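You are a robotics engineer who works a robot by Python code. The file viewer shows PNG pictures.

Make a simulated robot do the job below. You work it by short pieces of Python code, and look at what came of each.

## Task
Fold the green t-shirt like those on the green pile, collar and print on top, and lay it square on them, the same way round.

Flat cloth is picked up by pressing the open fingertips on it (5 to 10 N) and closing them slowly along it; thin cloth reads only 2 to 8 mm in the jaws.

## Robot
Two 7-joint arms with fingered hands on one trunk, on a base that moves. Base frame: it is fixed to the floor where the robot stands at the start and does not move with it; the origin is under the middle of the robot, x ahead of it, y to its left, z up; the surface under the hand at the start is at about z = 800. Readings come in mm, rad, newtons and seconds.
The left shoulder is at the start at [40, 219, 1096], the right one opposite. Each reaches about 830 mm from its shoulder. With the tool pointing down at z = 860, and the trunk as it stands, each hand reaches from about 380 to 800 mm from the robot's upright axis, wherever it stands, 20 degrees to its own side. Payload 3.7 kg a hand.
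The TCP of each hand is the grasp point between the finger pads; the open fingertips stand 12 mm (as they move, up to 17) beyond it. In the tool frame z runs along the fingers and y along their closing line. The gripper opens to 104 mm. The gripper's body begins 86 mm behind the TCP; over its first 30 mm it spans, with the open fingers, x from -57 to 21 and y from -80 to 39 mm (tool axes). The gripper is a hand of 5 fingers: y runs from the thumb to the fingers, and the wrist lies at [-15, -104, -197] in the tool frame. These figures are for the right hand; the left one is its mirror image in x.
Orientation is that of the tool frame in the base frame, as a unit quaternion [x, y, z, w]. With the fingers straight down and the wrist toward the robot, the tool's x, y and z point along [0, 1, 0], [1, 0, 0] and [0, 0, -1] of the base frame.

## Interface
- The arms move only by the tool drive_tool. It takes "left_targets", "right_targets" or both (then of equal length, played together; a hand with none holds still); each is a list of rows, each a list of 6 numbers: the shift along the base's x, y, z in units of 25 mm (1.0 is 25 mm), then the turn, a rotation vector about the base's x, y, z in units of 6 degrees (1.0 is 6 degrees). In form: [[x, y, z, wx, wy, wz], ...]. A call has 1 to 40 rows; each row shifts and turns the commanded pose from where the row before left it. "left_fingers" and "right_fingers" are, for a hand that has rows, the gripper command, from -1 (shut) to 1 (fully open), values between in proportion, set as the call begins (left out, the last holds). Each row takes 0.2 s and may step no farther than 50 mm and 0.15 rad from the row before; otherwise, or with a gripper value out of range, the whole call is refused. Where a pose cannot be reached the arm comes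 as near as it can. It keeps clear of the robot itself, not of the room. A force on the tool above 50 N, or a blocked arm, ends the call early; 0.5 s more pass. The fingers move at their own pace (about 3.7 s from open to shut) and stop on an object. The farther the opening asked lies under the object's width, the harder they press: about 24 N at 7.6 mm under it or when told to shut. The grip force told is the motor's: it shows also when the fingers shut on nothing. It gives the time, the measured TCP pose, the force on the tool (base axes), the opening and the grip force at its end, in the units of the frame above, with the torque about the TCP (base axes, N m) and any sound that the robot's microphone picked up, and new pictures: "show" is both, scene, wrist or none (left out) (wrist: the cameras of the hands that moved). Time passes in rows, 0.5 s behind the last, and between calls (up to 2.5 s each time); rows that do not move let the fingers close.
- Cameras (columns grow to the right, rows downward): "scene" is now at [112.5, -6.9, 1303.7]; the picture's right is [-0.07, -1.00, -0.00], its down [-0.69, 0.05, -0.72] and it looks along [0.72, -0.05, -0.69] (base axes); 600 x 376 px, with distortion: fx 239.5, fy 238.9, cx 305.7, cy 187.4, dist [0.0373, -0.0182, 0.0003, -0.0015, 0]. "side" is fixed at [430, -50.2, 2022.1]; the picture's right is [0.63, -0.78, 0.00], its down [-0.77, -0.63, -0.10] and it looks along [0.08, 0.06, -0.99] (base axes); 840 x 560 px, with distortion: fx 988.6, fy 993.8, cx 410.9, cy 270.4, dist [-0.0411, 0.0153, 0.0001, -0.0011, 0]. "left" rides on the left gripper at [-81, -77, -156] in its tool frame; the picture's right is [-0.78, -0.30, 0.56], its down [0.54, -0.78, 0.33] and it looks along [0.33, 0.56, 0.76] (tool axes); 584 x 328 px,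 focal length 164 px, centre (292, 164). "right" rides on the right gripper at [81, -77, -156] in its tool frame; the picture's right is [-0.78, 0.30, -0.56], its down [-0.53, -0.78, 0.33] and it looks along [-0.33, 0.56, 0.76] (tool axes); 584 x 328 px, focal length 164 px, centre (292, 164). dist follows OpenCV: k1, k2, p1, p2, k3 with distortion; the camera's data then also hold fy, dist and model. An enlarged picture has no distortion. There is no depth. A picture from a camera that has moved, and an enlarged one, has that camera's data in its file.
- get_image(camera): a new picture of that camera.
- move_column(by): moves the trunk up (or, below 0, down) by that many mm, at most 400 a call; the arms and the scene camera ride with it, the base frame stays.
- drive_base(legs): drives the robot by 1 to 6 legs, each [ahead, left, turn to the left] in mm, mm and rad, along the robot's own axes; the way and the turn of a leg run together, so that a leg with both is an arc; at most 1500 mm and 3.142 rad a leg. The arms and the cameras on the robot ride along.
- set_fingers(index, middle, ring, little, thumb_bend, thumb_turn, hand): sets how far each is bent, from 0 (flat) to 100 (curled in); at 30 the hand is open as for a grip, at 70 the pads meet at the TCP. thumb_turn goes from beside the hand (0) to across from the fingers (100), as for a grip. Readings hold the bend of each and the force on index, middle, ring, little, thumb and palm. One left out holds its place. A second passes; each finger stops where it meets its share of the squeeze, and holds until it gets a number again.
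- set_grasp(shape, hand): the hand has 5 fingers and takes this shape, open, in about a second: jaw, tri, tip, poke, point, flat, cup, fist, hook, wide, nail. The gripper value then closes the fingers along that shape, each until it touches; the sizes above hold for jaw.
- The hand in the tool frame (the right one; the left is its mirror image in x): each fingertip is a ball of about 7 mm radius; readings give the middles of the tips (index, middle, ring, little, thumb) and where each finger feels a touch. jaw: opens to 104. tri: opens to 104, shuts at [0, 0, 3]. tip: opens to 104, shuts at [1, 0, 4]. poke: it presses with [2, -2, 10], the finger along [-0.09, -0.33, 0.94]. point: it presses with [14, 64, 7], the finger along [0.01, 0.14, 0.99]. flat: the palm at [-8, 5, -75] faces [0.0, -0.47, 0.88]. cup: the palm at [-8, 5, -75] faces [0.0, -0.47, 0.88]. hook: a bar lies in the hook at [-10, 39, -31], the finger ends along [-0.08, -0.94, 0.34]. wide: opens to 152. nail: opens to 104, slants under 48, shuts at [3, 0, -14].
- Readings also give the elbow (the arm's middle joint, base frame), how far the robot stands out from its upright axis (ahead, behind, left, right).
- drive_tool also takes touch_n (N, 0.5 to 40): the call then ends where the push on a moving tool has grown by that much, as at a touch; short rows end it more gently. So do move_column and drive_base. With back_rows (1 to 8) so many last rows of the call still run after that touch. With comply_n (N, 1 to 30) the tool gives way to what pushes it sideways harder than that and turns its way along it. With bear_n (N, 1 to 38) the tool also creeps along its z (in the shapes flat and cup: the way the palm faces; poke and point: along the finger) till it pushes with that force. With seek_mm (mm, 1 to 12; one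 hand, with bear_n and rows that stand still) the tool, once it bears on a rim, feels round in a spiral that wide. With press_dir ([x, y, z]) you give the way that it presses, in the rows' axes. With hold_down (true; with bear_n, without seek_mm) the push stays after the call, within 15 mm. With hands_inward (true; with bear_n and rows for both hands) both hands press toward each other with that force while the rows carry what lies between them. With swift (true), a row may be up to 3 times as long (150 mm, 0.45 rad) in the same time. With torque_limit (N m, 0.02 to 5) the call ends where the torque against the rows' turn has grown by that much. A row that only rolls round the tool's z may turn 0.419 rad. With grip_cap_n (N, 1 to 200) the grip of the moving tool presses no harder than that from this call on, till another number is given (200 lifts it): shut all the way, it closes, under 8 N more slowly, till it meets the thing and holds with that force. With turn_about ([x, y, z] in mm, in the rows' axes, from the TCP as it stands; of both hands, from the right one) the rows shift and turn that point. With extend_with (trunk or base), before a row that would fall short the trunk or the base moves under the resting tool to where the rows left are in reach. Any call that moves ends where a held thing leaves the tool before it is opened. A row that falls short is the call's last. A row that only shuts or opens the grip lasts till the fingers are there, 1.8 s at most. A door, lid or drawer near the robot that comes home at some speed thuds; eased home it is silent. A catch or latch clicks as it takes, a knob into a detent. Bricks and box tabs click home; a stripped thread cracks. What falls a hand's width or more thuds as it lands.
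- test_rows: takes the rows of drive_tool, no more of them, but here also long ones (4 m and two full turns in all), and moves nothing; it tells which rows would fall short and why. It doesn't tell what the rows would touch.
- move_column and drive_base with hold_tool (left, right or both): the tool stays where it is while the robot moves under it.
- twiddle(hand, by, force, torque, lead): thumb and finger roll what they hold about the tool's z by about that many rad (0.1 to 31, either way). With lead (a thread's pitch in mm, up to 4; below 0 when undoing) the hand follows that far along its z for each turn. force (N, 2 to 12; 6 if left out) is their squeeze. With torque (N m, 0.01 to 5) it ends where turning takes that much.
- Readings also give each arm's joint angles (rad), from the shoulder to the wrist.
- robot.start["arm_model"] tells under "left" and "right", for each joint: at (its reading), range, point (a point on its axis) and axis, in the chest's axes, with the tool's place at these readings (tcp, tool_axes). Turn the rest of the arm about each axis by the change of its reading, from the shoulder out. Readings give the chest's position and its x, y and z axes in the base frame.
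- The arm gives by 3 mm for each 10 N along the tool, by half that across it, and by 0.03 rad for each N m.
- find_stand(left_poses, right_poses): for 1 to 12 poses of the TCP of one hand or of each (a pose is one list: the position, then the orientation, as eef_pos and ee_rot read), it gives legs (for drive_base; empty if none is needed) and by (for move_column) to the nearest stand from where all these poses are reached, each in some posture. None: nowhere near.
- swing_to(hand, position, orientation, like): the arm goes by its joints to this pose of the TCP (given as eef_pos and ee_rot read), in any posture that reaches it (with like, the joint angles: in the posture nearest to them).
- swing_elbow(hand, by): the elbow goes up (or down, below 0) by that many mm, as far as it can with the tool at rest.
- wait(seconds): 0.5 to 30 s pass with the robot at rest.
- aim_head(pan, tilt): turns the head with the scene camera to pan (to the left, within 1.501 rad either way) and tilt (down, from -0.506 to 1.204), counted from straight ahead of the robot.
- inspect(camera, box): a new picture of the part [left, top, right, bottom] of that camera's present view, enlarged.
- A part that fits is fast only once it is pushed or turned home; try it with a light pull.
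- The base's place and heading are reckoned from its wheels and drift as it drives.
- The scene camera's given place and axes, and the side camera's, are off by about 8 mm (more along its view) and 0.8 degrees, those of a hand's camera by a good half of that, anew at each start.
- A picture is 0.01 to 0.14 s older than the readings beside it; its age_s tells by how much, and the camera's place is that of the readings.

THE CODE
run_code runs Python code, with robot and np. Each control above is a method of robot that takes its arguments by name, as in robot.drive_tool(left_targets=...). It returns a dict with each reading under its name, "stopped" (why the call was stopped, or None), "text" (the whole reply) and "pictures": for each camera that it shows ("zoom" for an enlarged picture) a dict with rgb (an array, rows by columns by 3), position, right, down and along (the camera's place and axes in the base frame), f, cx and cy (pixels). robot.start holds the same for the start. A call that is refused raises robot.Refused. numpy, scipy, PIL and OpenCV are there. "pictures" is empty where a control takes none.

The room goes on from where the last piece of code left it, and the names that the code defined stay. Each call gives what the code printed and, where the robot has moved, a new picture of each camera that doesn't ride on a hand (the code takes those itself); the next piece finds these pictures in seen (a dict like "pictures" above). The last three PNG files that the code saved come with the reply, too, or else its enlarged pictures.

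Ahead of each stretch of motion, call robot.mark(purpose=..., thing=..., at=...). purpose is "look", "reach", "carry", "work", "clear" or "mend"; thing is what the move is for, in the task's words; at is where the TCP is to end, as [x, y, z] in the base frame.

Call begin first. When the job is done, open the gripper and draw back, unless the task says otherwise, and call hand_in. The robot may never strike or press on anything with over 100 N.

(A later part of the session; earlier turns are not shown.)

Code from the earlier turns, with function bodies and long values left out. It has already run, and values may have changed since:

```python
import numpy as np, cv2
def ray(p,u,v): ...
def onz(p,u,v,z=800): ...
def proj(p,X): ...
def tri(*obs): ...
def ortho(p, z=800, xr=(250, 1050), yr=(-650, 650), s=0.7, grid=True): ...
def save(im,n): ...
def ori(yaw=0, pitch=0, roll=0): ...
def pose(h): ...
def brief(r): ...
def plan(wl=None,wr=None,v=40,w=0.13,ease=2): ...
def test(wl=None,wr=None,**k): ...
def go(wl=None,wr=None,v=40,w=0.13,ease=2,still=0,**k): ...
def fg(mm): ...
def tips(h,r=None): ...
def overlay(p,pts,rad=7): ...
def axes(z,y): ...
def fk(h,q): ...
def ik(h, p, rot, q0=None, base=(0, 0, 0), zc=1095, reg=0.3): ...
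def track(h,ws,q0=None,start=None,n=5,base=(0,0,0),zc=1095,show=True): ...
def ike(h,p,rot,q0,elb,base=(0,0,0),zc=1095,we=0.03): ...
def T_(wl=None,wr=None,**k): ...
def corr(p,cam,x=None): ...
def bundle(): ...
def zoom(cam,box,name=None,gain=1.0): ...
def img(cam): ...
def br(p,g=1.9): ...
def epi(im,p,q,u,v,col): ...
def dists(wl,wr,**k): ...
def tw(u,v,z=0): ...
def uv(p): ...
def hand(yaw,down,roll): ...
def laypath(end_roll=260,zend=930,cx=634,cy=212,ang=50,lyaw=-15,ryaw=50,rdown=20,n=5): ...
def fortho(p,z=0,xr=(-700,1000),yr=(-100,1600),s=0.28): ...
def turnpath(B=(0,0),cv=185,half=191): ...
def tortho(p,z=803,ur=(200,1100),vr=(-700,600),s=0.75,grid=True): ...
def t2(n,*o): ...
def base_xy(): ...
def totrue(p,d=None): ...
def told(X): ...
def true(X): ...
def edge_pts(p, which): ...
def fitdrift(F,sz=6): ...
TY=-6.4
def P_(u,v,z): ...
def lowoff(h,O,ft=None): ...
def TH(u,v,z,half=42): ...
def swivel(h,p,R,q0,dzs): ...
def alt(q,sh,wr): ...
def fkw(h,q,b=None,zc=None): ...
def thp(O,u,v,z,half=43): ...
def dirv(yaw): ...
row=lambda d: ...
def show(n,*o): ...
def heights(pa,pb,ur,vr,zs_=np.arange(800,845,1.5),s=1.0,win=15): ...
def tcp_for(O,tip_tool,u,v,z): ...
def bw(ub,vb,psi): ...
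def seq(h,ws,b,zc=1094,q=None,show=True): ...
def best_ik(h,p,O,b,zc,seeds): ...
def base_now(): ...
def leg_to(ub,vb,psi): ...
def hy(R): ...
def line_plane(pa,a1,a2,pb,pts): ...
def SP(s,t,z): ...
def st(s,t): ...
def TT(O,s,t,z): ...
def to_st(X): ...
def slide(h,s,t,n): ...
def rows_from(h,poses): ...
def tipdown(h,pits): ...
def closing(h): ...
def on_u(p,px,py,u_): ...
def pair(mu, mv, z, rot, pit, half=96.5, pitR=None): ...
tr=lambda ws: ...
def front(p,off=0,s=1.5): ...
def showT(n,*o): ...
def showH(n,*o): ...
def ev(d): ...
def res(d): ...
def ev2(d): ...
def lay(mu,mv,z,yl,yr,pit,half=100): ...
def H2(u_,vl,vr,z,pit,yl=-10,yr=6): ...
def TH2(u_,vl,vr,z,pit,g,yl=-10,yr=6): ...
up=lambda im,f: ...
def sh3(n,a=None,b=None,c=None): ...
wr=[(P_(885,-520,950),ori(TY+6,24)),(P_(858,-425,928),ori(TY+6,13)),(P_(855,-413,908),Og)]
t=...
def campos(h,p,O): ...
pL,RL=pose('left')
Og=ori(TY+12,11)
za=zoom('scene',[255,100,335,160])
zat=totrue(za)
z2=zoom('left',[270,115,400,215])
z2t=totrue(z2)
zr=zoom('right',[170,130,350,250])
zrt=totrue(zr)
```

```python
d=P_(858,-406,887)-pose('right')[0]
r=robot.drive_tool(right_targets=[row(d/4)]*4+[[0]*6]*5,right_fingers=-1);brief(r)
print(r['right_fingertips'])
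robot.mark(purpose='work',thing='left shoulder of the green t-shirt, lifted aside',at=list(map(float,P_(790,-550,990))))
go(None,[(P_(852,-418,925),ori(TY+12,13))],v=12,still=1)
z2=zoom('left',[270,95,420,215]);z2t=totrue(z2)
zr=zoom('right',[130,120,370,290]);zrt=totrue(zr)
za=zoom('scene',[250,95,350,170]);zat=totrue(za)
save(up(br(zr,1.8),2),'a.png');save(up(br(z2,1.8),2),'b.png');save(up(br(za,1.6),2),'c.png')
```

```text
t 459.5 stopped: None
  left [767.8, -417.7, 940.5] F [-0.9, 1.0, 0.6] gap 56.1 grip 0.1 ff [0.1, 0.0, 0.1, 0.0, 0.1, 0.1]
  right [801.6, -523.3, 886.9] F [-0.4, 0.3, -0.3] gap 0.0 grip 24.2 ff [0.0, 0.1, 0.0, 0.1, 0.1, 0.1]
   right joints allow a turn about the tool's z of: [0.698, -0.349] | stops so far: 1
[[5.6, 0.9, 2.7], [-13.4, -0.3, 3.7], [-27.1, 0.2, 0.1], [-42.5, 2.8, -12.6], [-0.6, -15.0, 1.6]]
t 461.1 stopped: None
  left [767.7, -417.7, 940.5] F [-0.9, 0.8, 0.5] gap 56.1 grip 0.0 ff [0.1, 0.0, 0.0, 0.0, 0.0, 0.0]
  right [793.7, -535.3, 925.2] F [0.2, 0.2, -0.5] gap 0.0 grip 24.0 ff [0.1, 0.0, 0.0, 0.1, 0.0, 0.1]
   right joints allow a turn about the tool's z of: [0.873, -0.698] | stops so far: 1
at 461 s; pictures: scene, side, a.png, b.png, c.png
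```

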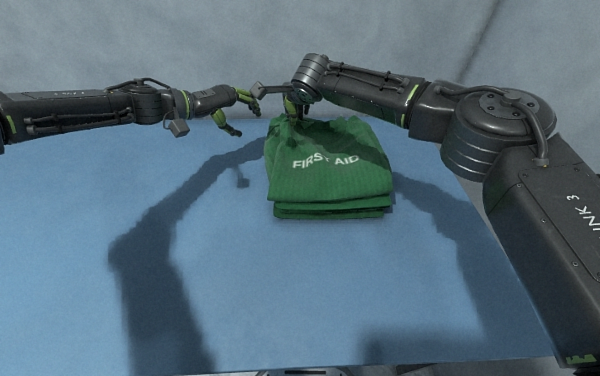

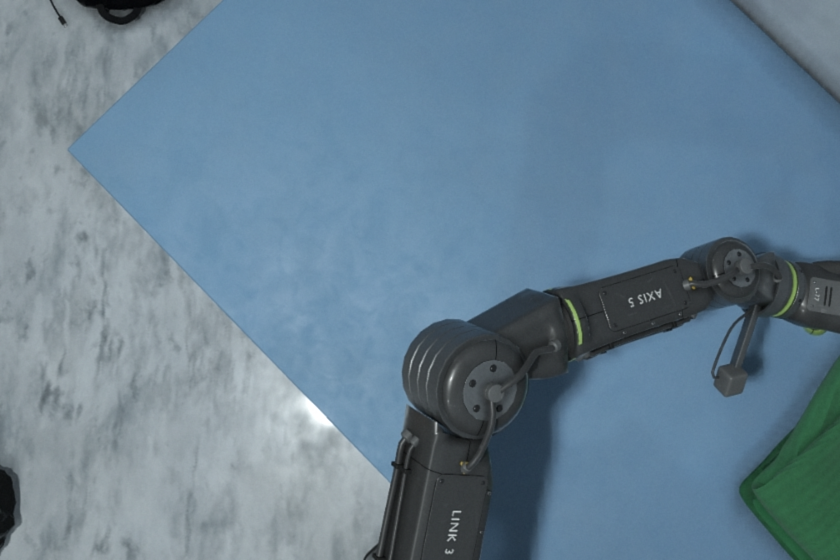

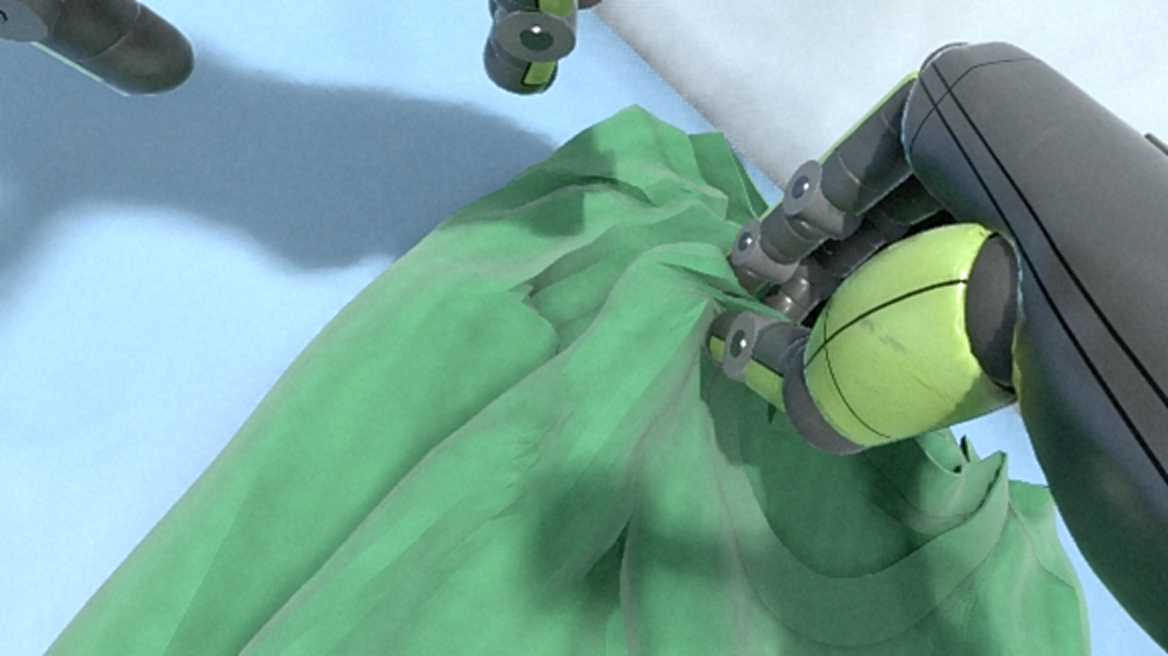

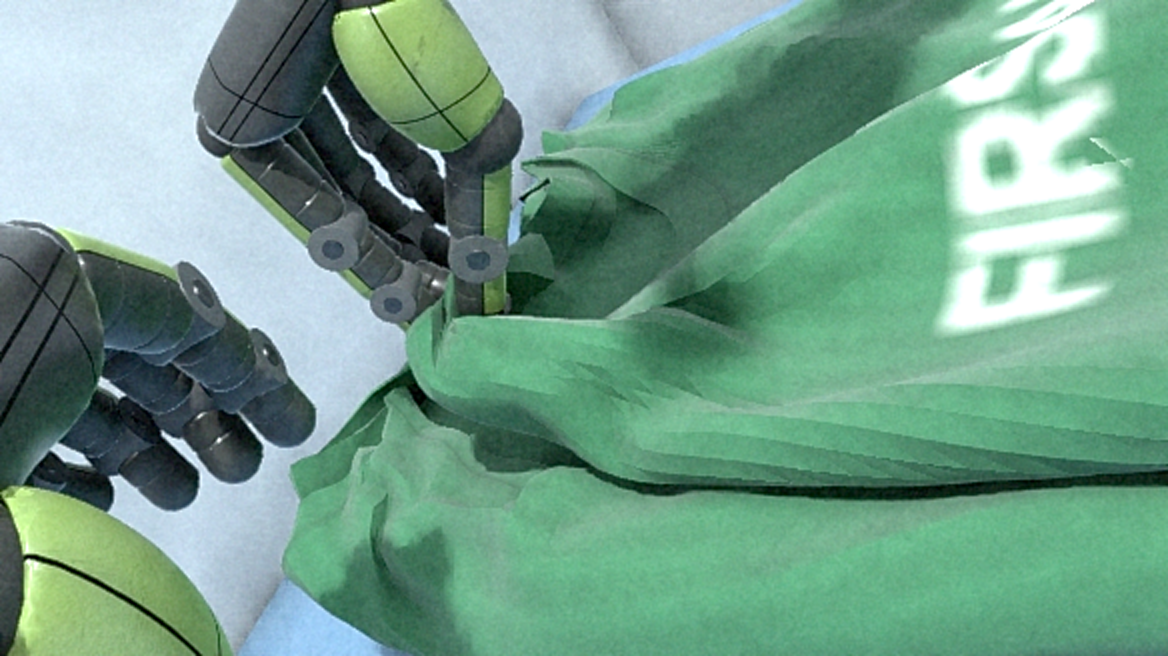

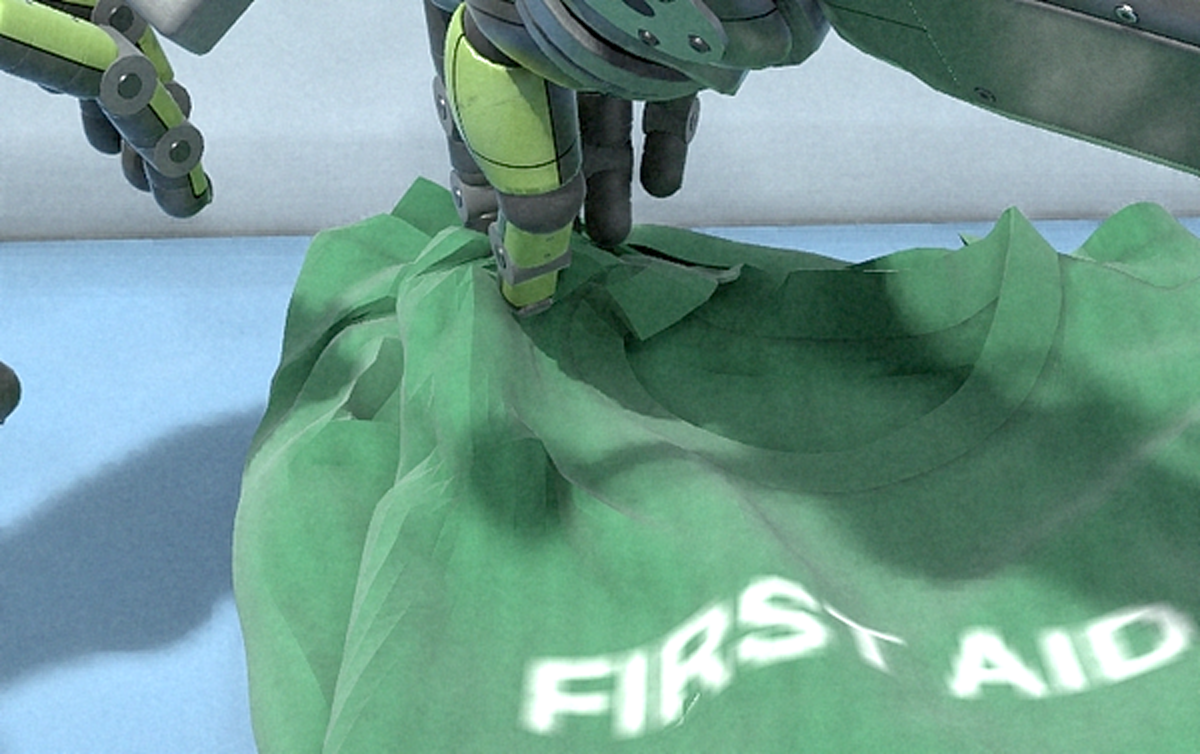

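```python
go(None,[(P_(835,-450,965),ori(TY+16,16)),(P_(808,-505,992),ori(TY+22,20))],v=18,still=1)
z2=zoom('left',[270,60,470,235]);z2t=totrue(z2)
zr=zoom('right',[100,120,400,300]);zrt=totrue(zr)
za=zoom('scene',[250,85,400,200]);zat=totrue(za)
save(up(br(zr,1.8),2),'a.png');save(up(br(z2,1.8),2),'b.png');save(up(br(za,1.6),2),'c.png')
```

```text
t 463.3 stopped: None
  left [767.7, -418.0, 940.4] F [-0.9, 0.7, 0.3] gap 56.1 grip 0.1 ff [0.1, 0.0, 0.1, 0.0, 0.1, 0.0]
  right [737.3, -614.9, 992.3] F [0.3, 0.3, -0.5] gap 0.0 grip 23.6 ff [0.0, 0.1, 0.1, 0.1, 0.0, 0.1]
   right joints allow a turn about the tool's z of: [1.92, -1.222] | stops so far: 1
at 464 s; pictures: scene, side, a.png, b.png, c.png
```

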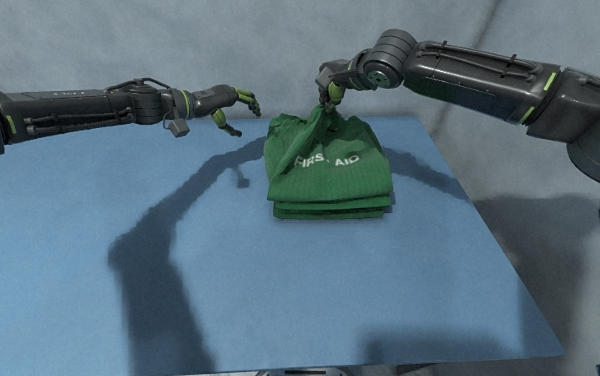

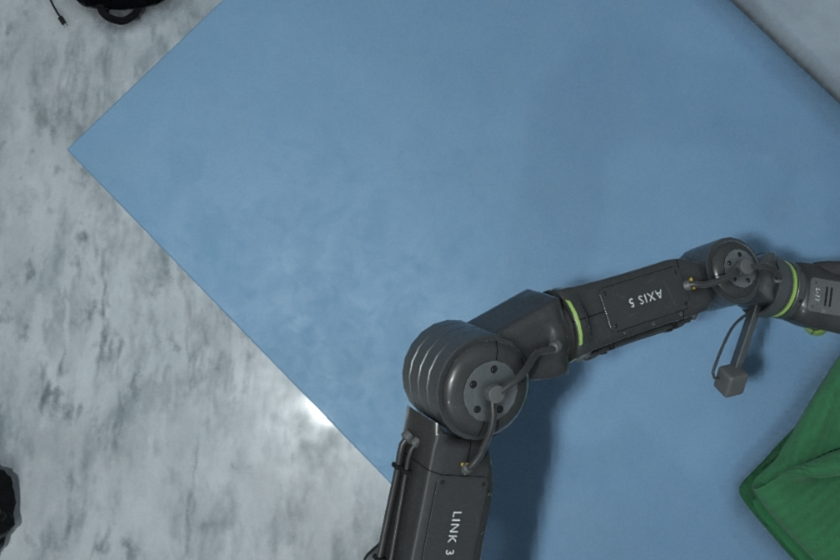

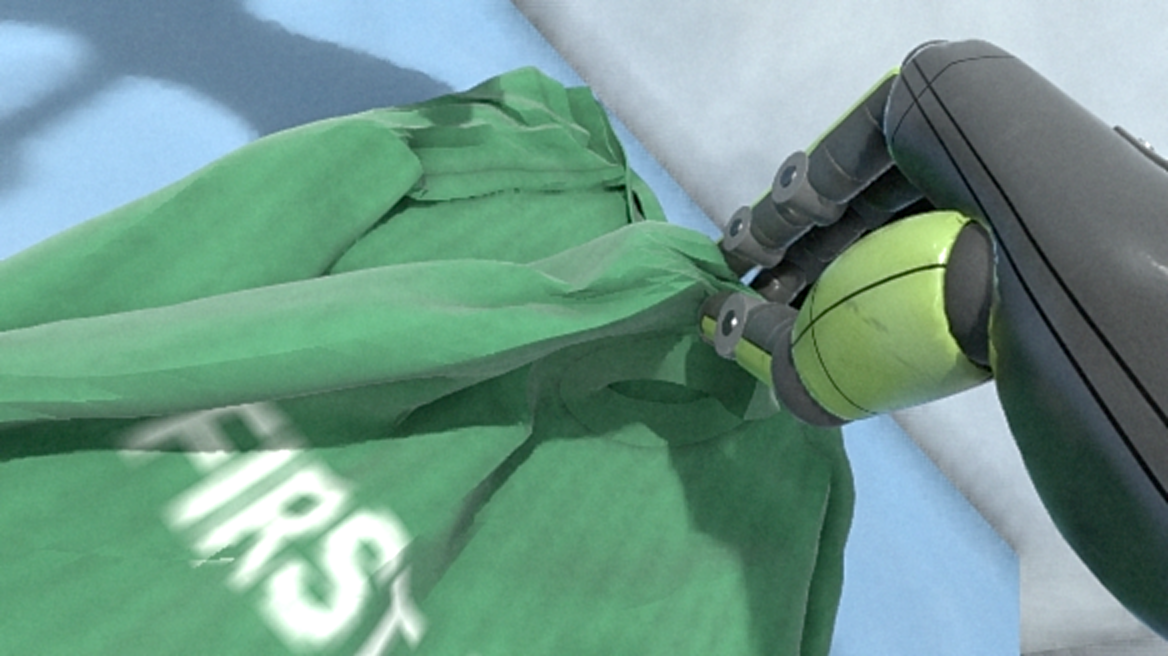

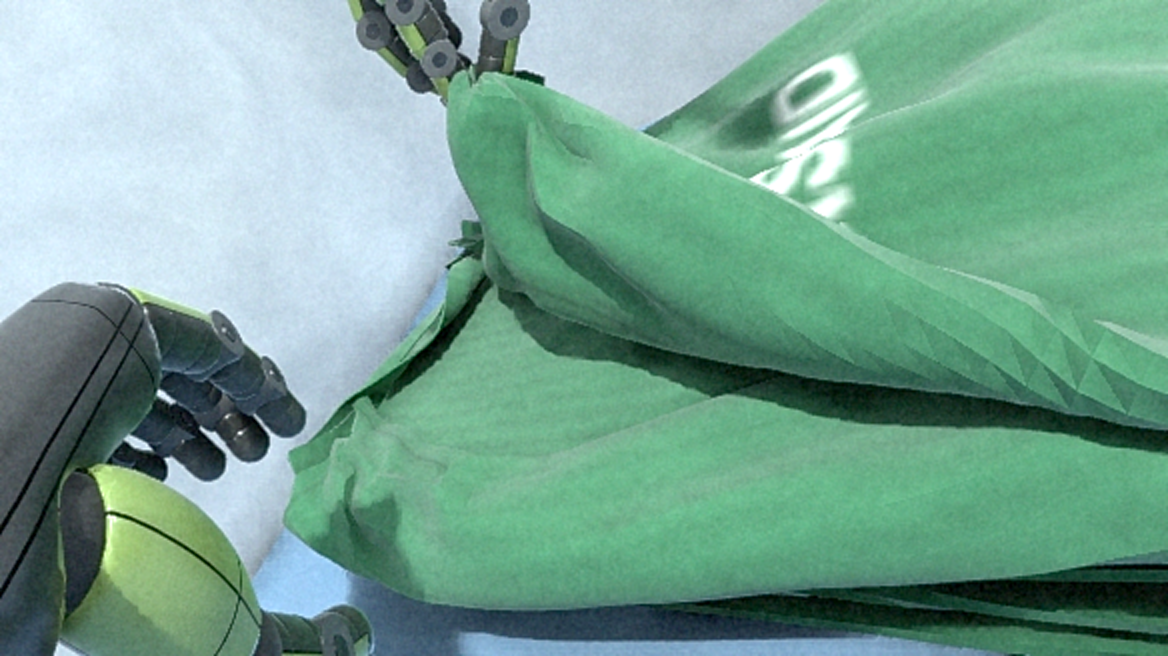

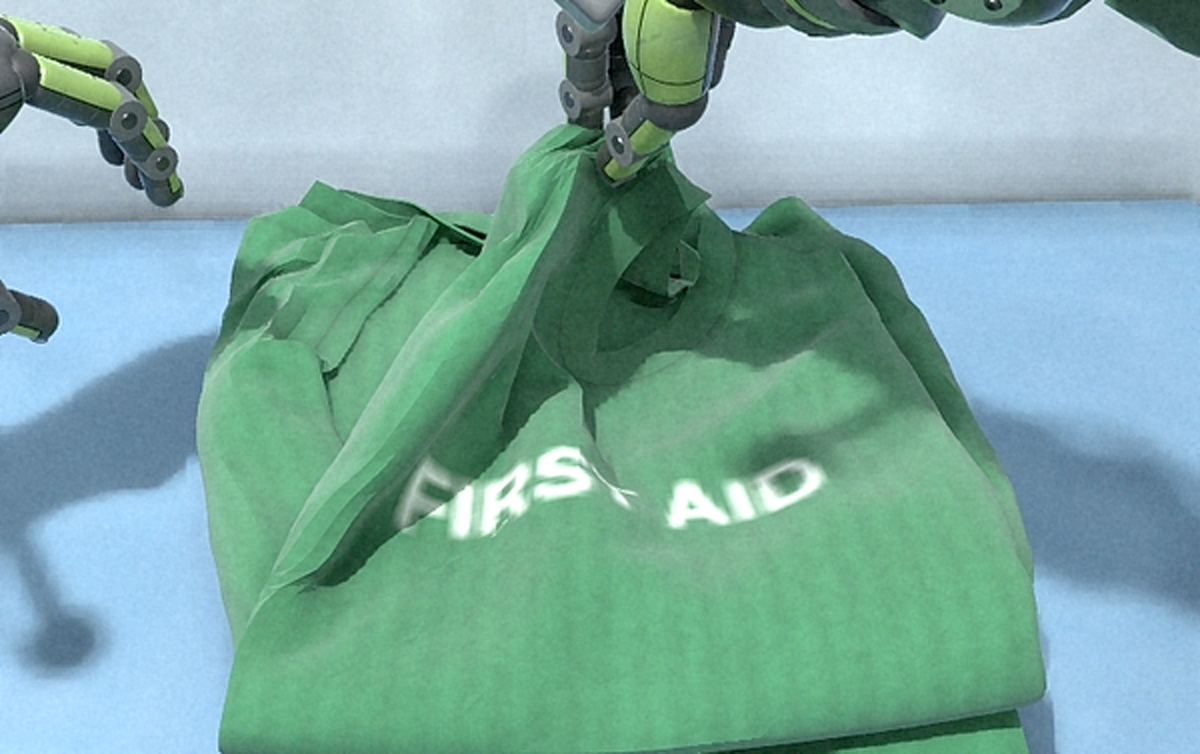

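```python
za=zoom('scene',[255,105,325,175]);zat=totrue(za)
zr=zoom('right',[170,125,290,215]);zrt=totrue(zr)
z2=zoom('left',[295,135,415,225]);z2t=totrue(z2)
save(np.hstack([tortho(p,870,(680,960),(-520,-310),2.4) for p in (zat,zrt,z2t)]),'a.png')
save(up(br(zr,1.8),2),'b.png');save(up(br(za,1.6),2),'c.png')
```

```text
at 464 s; pictures: a.png, b.png, c.png
```

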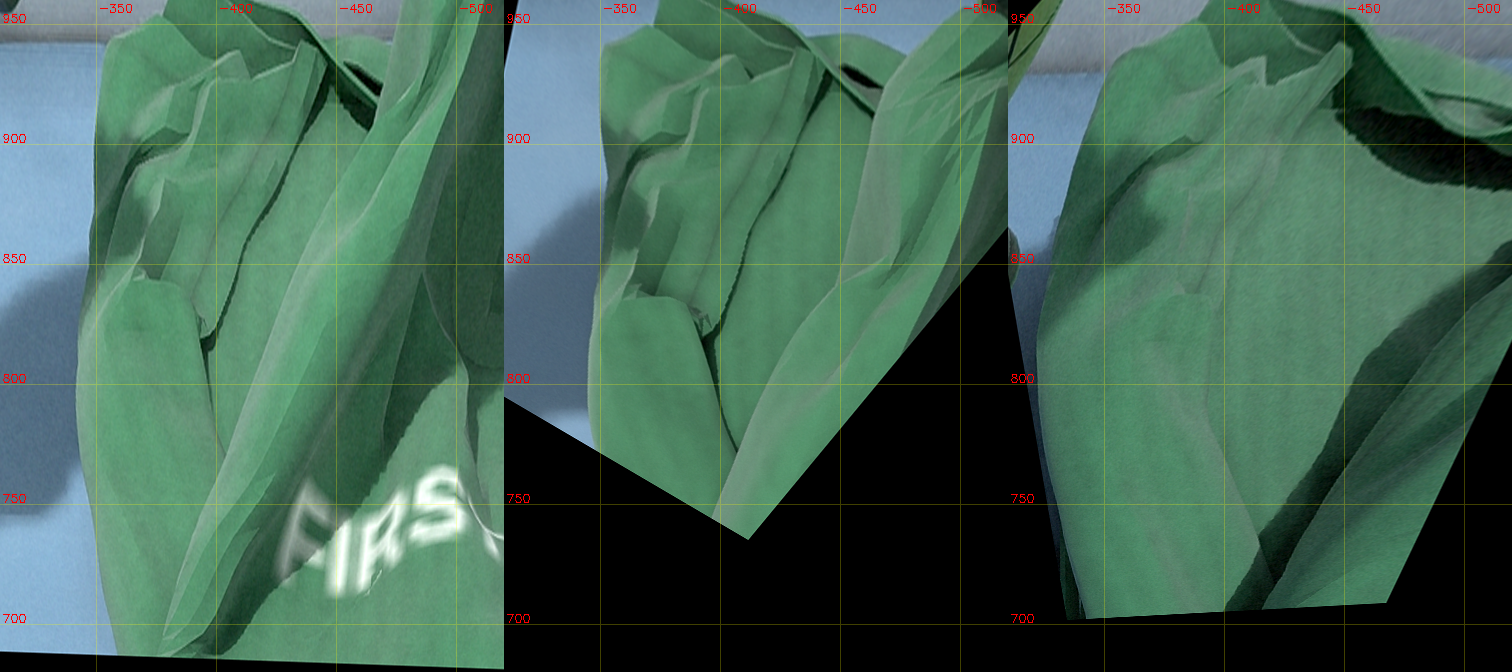

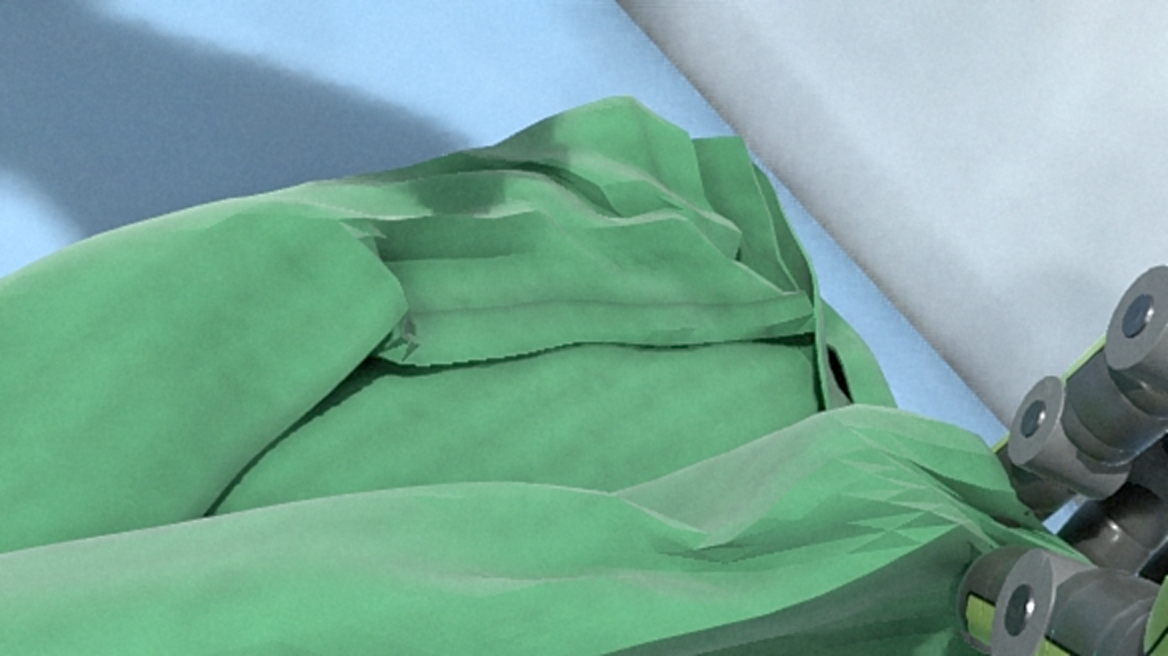

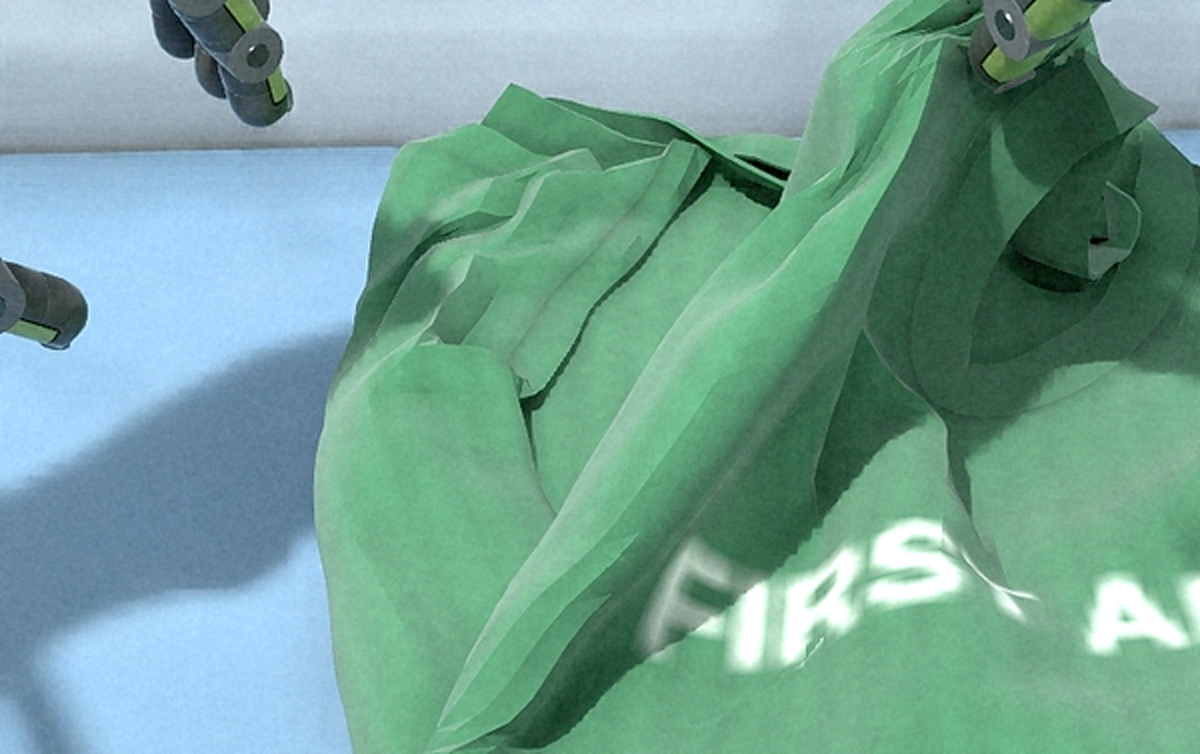

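```python
K=tw(825,-395,872)
outs=[];ZZ={}
for cam,hw in (('scene',14),('right',22),('left',26)):
    p=totrue(img(cam));q=proj(p,K)[0]
    z=zoom(cam,[int(q[0]-hw*1.5),int(q[1]-hw),int(q[0]+hw*1.5),int(q[1]+hw)]);ZZ[cam]=totrue(z)
    g=z['rgb'].astype(np.float32);lo,hi=np.percentile(g[...,1],[0.5,99.8]);g=np.clip((g-lo*0.7)/(hi-lo*0.7),0,1)
    save(up((g*255).astype(np.uint8),2),{'scene':'a','right':'b','left':'c'}[cam]+'.png')
```

```text
at 464 s; pictures: a.png, b.png, c.png
```

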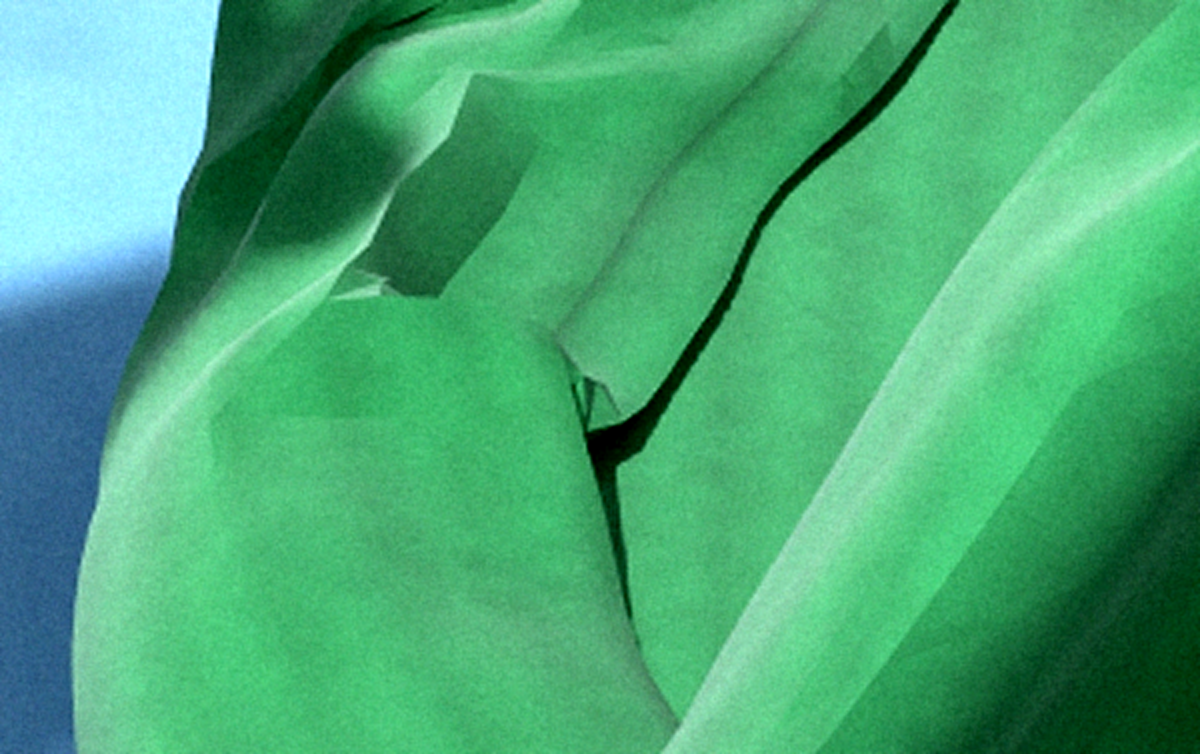

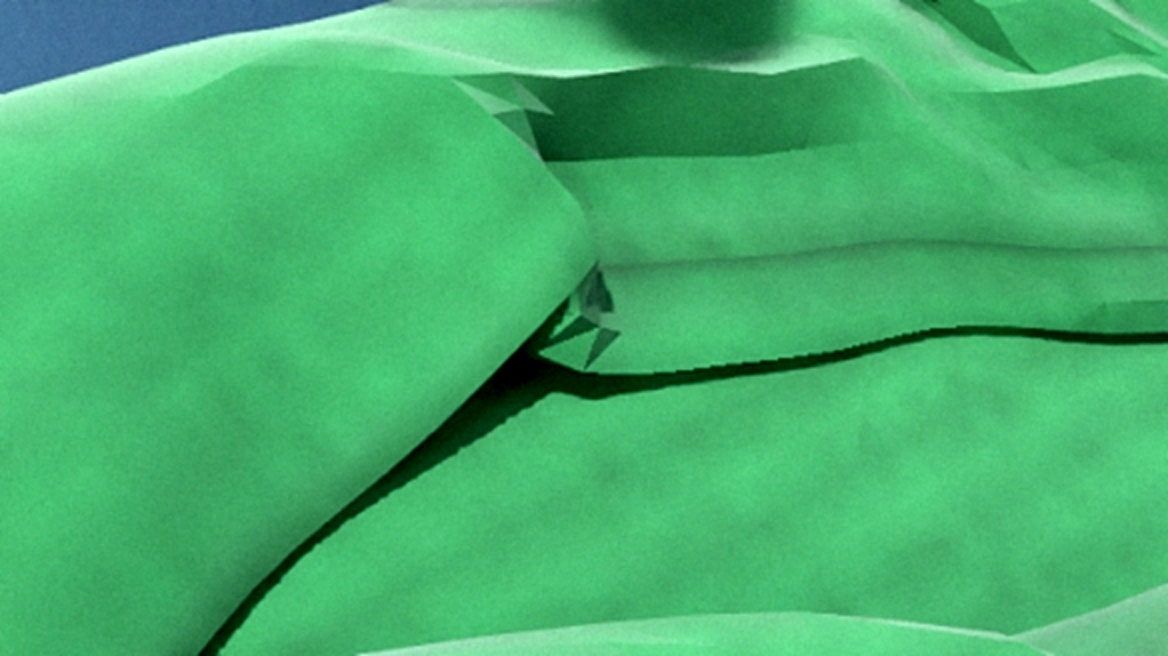

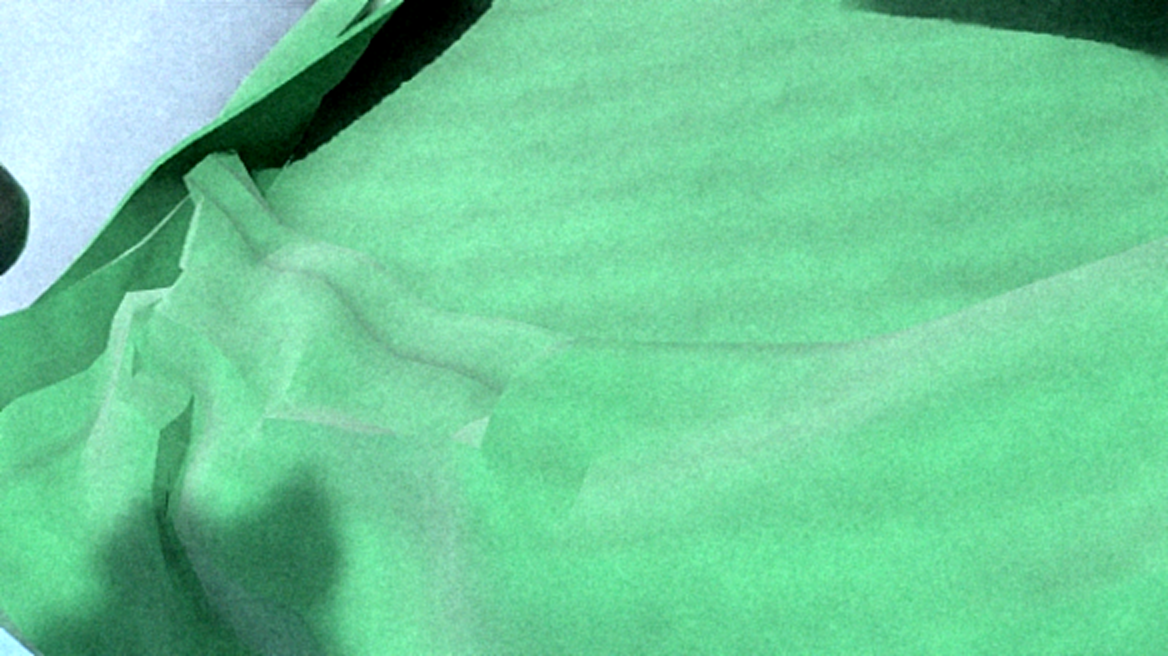

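```python
def sh4(n,**k):
    show(n,*[(ZZ[c],x[0]/2,x[1]/2) for c,x in k.items()])
sh4('kink',scene=(625,420),right=(585,365))
sh4('hump corner',scene=(555,335),right=(598,258),left=(520,372))
sh4('tab',scene=(385,278),right=(550,112),left=(487,420))
sh4('ridge peak',scene=(468,72),right=(862,58),left=(268,417))
sh4('band bump',scene=(770,200),right=(940,330),left=(430,312))
sh4('hump edge end',scene=(590,435),right=(535,345))
H,Cc=heights(ZZ['scene'],ZZ['left'],(770,880),(-460,-340),np.arange(850,895,1.5),2.0,25)
print(np.round(H[::20,::20]).astype(int));print(np.round(Cc[::20,::20],1))
H,Cc=heights(ZZ['right'],ZZ['left'],(770,880),(-460,-340),np.arange(850,895,1.5),2.0,25)
print(np.round(H[::20,::20]).astype(int));print(np.round(Cc[::20,::20],1))
```

```text
kink [ 824.7 -396.4  867.6] [0.8 0.8]
hump corner [ 831.9 -388.2  873.2] [1.6 1.3 0.7]
tab [ 829.7 -373.3  881.6] [1.  2.8 3.5]
ridge peak [ 873.7 -379.3  877.3] [0.6 1.6 2.2]
band bump [ 867.5 -411.2  864.1] [0.9 0.7 0.7]
hump edge end [ 820.7 -392.7  869. ] [1.1 1.1]
[[866 866 866 874 858 858 871 854 866 860 883 854]
 [868 868 883 874 852 868 854 854 866 862 862 876]
 [862 862 870 874 880 868 854 854 882 882 872 882]
 [864 864 870 894 882 868 865 865 852 872 858 882]
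 [866 866 865 888 883 883 865 866 852 852 852 877]
 [870 870 854 865 883 878 859 889 889 854 890 876]
 [872 872 888 862 850 856 884 884 874 858 888 874]
 [874 874 888 860 888 888 856 860 859 889 889 871]
 [876 876 876 883 883 865 865 862 870 870 883 862]
 [877 877 877 894 878 883 884 874 880 882 883 860]
 [877 877 877 874 871 892 883 883 890 882 884 865]]
[[0.3 0.4 0.4 0.5 0.5 0.3 0.6 0.5 0.5 0.2 0.4 0.4]
 [0.2 0.3 0.1 0.2 0.3 0.3 0.5 0.6 0.4 0.3 0.3 0.2]
 [0.3 0.3 0.3 0.3 0.4 0.5 0.4 0.6 0.3 0.3 0.2 0.3]
 [0.4 0.5 0.4 0.3 0.3 0.6 0.4 0.6 0.3 0.4 0.3 0.5]
 [0.4 0.4 0.3 0.2 0.3 0.4 0.4 0.4 0.3 0.3 0.3 0.5]
 [0.4 0.3 0.3 0.2 0.4 0.3 0.3 0.4 0.3 0.3 0.3 0.6]
 [0.5 0.4 0.4 0.2 0.2 0.3 0.2 0.3 0.3 0.3 0.3 0.6]
 [0.8 0.7 0.3 0.1 0.2 0.3 0.2 0.3 0.3 0.3 0.5 0.6]
 [0.8 0.8 0.5 0.2 0.2 0.4 0.5 0.3 0.4 0.4 0.6 0.5]
 [0.8 0.7 0.5 0.2 0.3 0.3 0.3 0.4 0.3 0.5 0.4 0.5]
 [1.  0.9 0.4 0.3 0.4 0.3 0.3 0.3 0.4 0.6 0.3 0.2]]
[[858 858 871 868 889 854 872 856 888 888 889 889]
 [859 859 859 874 854 856 856 856 888 889 889 889]
 [862 862 874 882 876 870 856 856 856 889 889 890]
 [865 865 882 876 883 870 866 866 853 864 890 880]
 [868 868 877 889 883 883 866 866 894 880 882 882]
 [870 870 870 890 884 878 866 889 889 880 883 883]
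 [872 870 870 866 854 860 886 871 880 886 884 884]
 [871 871 871 866 871 859 872 872 858 888 888 886]
 [878 872 884 866 892 865 865 889 890 889 889 888]
 [892 892 886 854 889 853 880 889 892 890 890 889]
 [859 886 883 878 878 862 888 894 892 892 892 890]]
[[0.5 0.4 0.3 0.4 0.4 0.3 0.6 0.7 0.7 0.7 0.6 0.2]
 [0.3 0.3 0.2 0.2 0.4 0.4 0.5 0.6 0.5 0.4 0.8 0.4]
 [0.3 0.2 0.1 0.2 0.2 0.5 0.4 0.5 0.3 0.5 0.6 0.3]
 [0.4 0.3 0.4 0.3 0.3 0.6 0.4 0.5 0.4 0.4 0.3 0.2]
 [0.5 0.4 0.4 0.4 0.3 0.4 0.5 0.5 0.3 0.5 0.5 0.4]
 [0.4 0.4 0.4 0.3 0.3 0.2 0.3 0.4 0.3 0.2 0.4 0.4]
 [0.3 0.4 0.4 0.3 0.2 0.3 0.3 0.3 0.2 0.5 0.4 0.5]
 [0.5 0.7 0.5 0.4 0.1 0.4 0.3 0.3 0.3 0.5 0.4 0.5]
 [0.4 0.4 0.3 0.2 0.4 0.3 0.5 0.3 0.5 0.4 0.5 0.5]
 [0.2 0.3 0.2 0.1 0.2 0.2 0.3 0.3 0.5 0.6 0.6 0.6]
 [0.1 0.1 0.3 0.2 0.3 0.2 0.2 0.2 0.6 0.6 0.6 0.5]]
at 464 s; pictures: none, as the robot has not moved
```

```python
Ol=ori(TY-62,5);Or=ori(TY+25,20)
wl=[(P_(811,-350,925),ori(TY-60,16)),(P_(812,-383,896),Ol)]
wr=[(P_(790,-528,988),ori(TY+24,20)),(P_(772,-552,980),Or)]
t=T_(wl+[(P_(812,-383,874),Ol),(P_(825,-410,895),ori(TY-58,10)),(P_(855,-472,885),ori(TY-48,22))],wr+[wr[-1]]*3)
print(t['text'][:500])
# clearances between simple hand models
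def handpts(h,p,O):
    m=1 if h=='right' else -1
    L=[([6,15,3],9),([-27,15,0],9),([0,-15,2],9),([0,35,-35],14),([-40,35,-40],14),([0,25,-75],22),([-38,25,-80],22),([-15,-10,-110],35),([0,-45,-60],22),([-15,-60,-150],42),([-15,-104,-197],45),([81,-77,-156],28),([40,-80,-165],12)]
    return np.array([p+O.apply([m*a[0],a[1],a[2]]) for a,_ in L]),np.array([r for _,r in L])
def clear(l,r):
    A,ra=handpts('left',*l);B,rb=handpts('right',*r)
    D=np.linalg.norm(A[:,None]-B[None],axis=2)-ra[:,None]-rb[None];i=np.unravel_index(D.argmin(),D.shape);return round(D.min()),i
for l in [(P_(812,-383,874),Ol),(P_(825,-410,895),ori(TY-58,10)),(P_(855,-472,885),ori(TY-48,22)),(P_(855,-472,920),ori(TY-48,22)),(P_(915,-495,885),ori(TY-32,33))]: print(clear(l,wr[-1]))
```

```text
10 10 every row is in reach
every row is in reach
left fingertips at the last pose, as now bent (base frame): [[804.0, -620.0, 894.0], [817.0, -610.0, 894.0], [830.0, -600.0, 897.0], [842.0, -588.0, 910.0], [770.0, -562.0, 868.0]]
right fingertips at the last pose, as now bent (base frame): [[697.0, -650.0, 976.0], [702.0, -668.0, 976.0], [706.0, -682.0, 979.0], [708.0, -697.0, 992.0], [684.0, -661.0, 973.0]]
(118, (np.int64(5), np.int64(0)))
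(99, (np.int64(5), np.int64(0)))
(70, (np.int64(5), np.int64(0)))
(63, (np.int64(5), np.int64(3)))
(27, (np.int64(11), np.int64(0)))
at 464 s; pictures: scene, side
```

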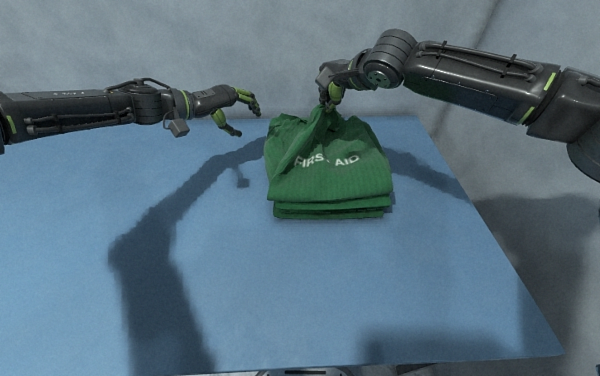

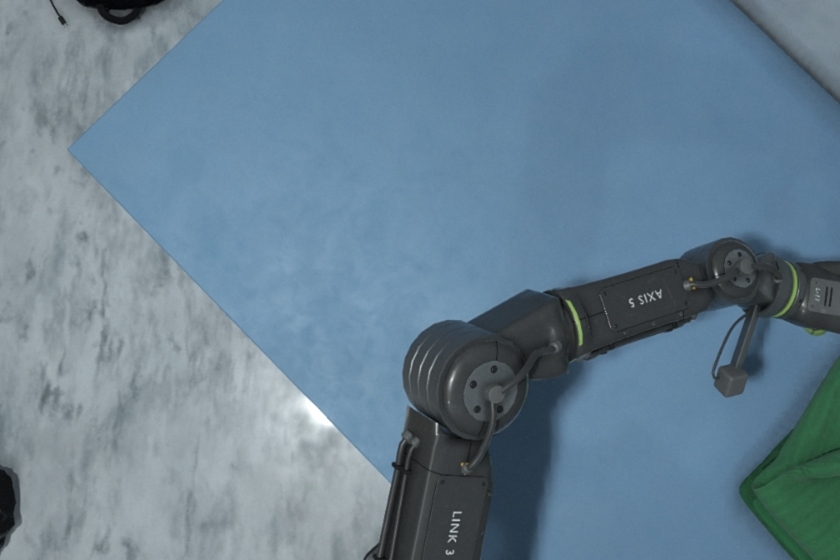

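```python
wr=[(P_(796,-521,990),ori(TY+24,20)),(P_(783,-538,986),Or)]
robot.mark(purpose='reach',thing='lower left flap of the green t-shirt',at=list(map(float,P_(812,-383,874))))
go(wl,wr,v=25,left_fingers=fg(40),still=1)
print([uv(true(x)).round() for x in tips('left')])
za=zoom('scene',[250,100,340,175]);zat=totrue(za)
zr=zoom('right',[150,110,310,230]);zrt=totrue(zr)
z2=zoom('left',[225,130,405,260]);z2t=totrue(z2)
save(up(br(zr,1.8),2),'a.png');save(up(br(z2,1.8),2),'b.png');save(up(br(za,1.6),2),'c.png')
```

```text
t 466.9 stopped: None
  left [759.0, -494.2, 896.1] F [-0.3, 0.4, -0.1] gap 38.4 grip 0.0 ff [0.1, 0.1, 0.0, 0.0, 0.1, 0.0]
  right [709.8, -644.5, 985.4] F [0.2, 0.7, -0.5] gap 0.0 grip 24.0 ff [0.0, 0.0, 0.0, 0.1, 0.1, 0.0]
   left joints allow a turn about the tool's z of: [0.349, -0.349] | right joints allow a turn about the tool's z of: [2.443, -0.175] | stops so far: 1
[array([ 819., -408.,  894.]), array([ 835., -401.,  894.]), array([ 849., -393.,  898.]), array([ 864., -386.,  911.]), array([ 799., -359.,  890.])]
at 467 s; pictures: scene, side, a.png, b.png, c.png
```

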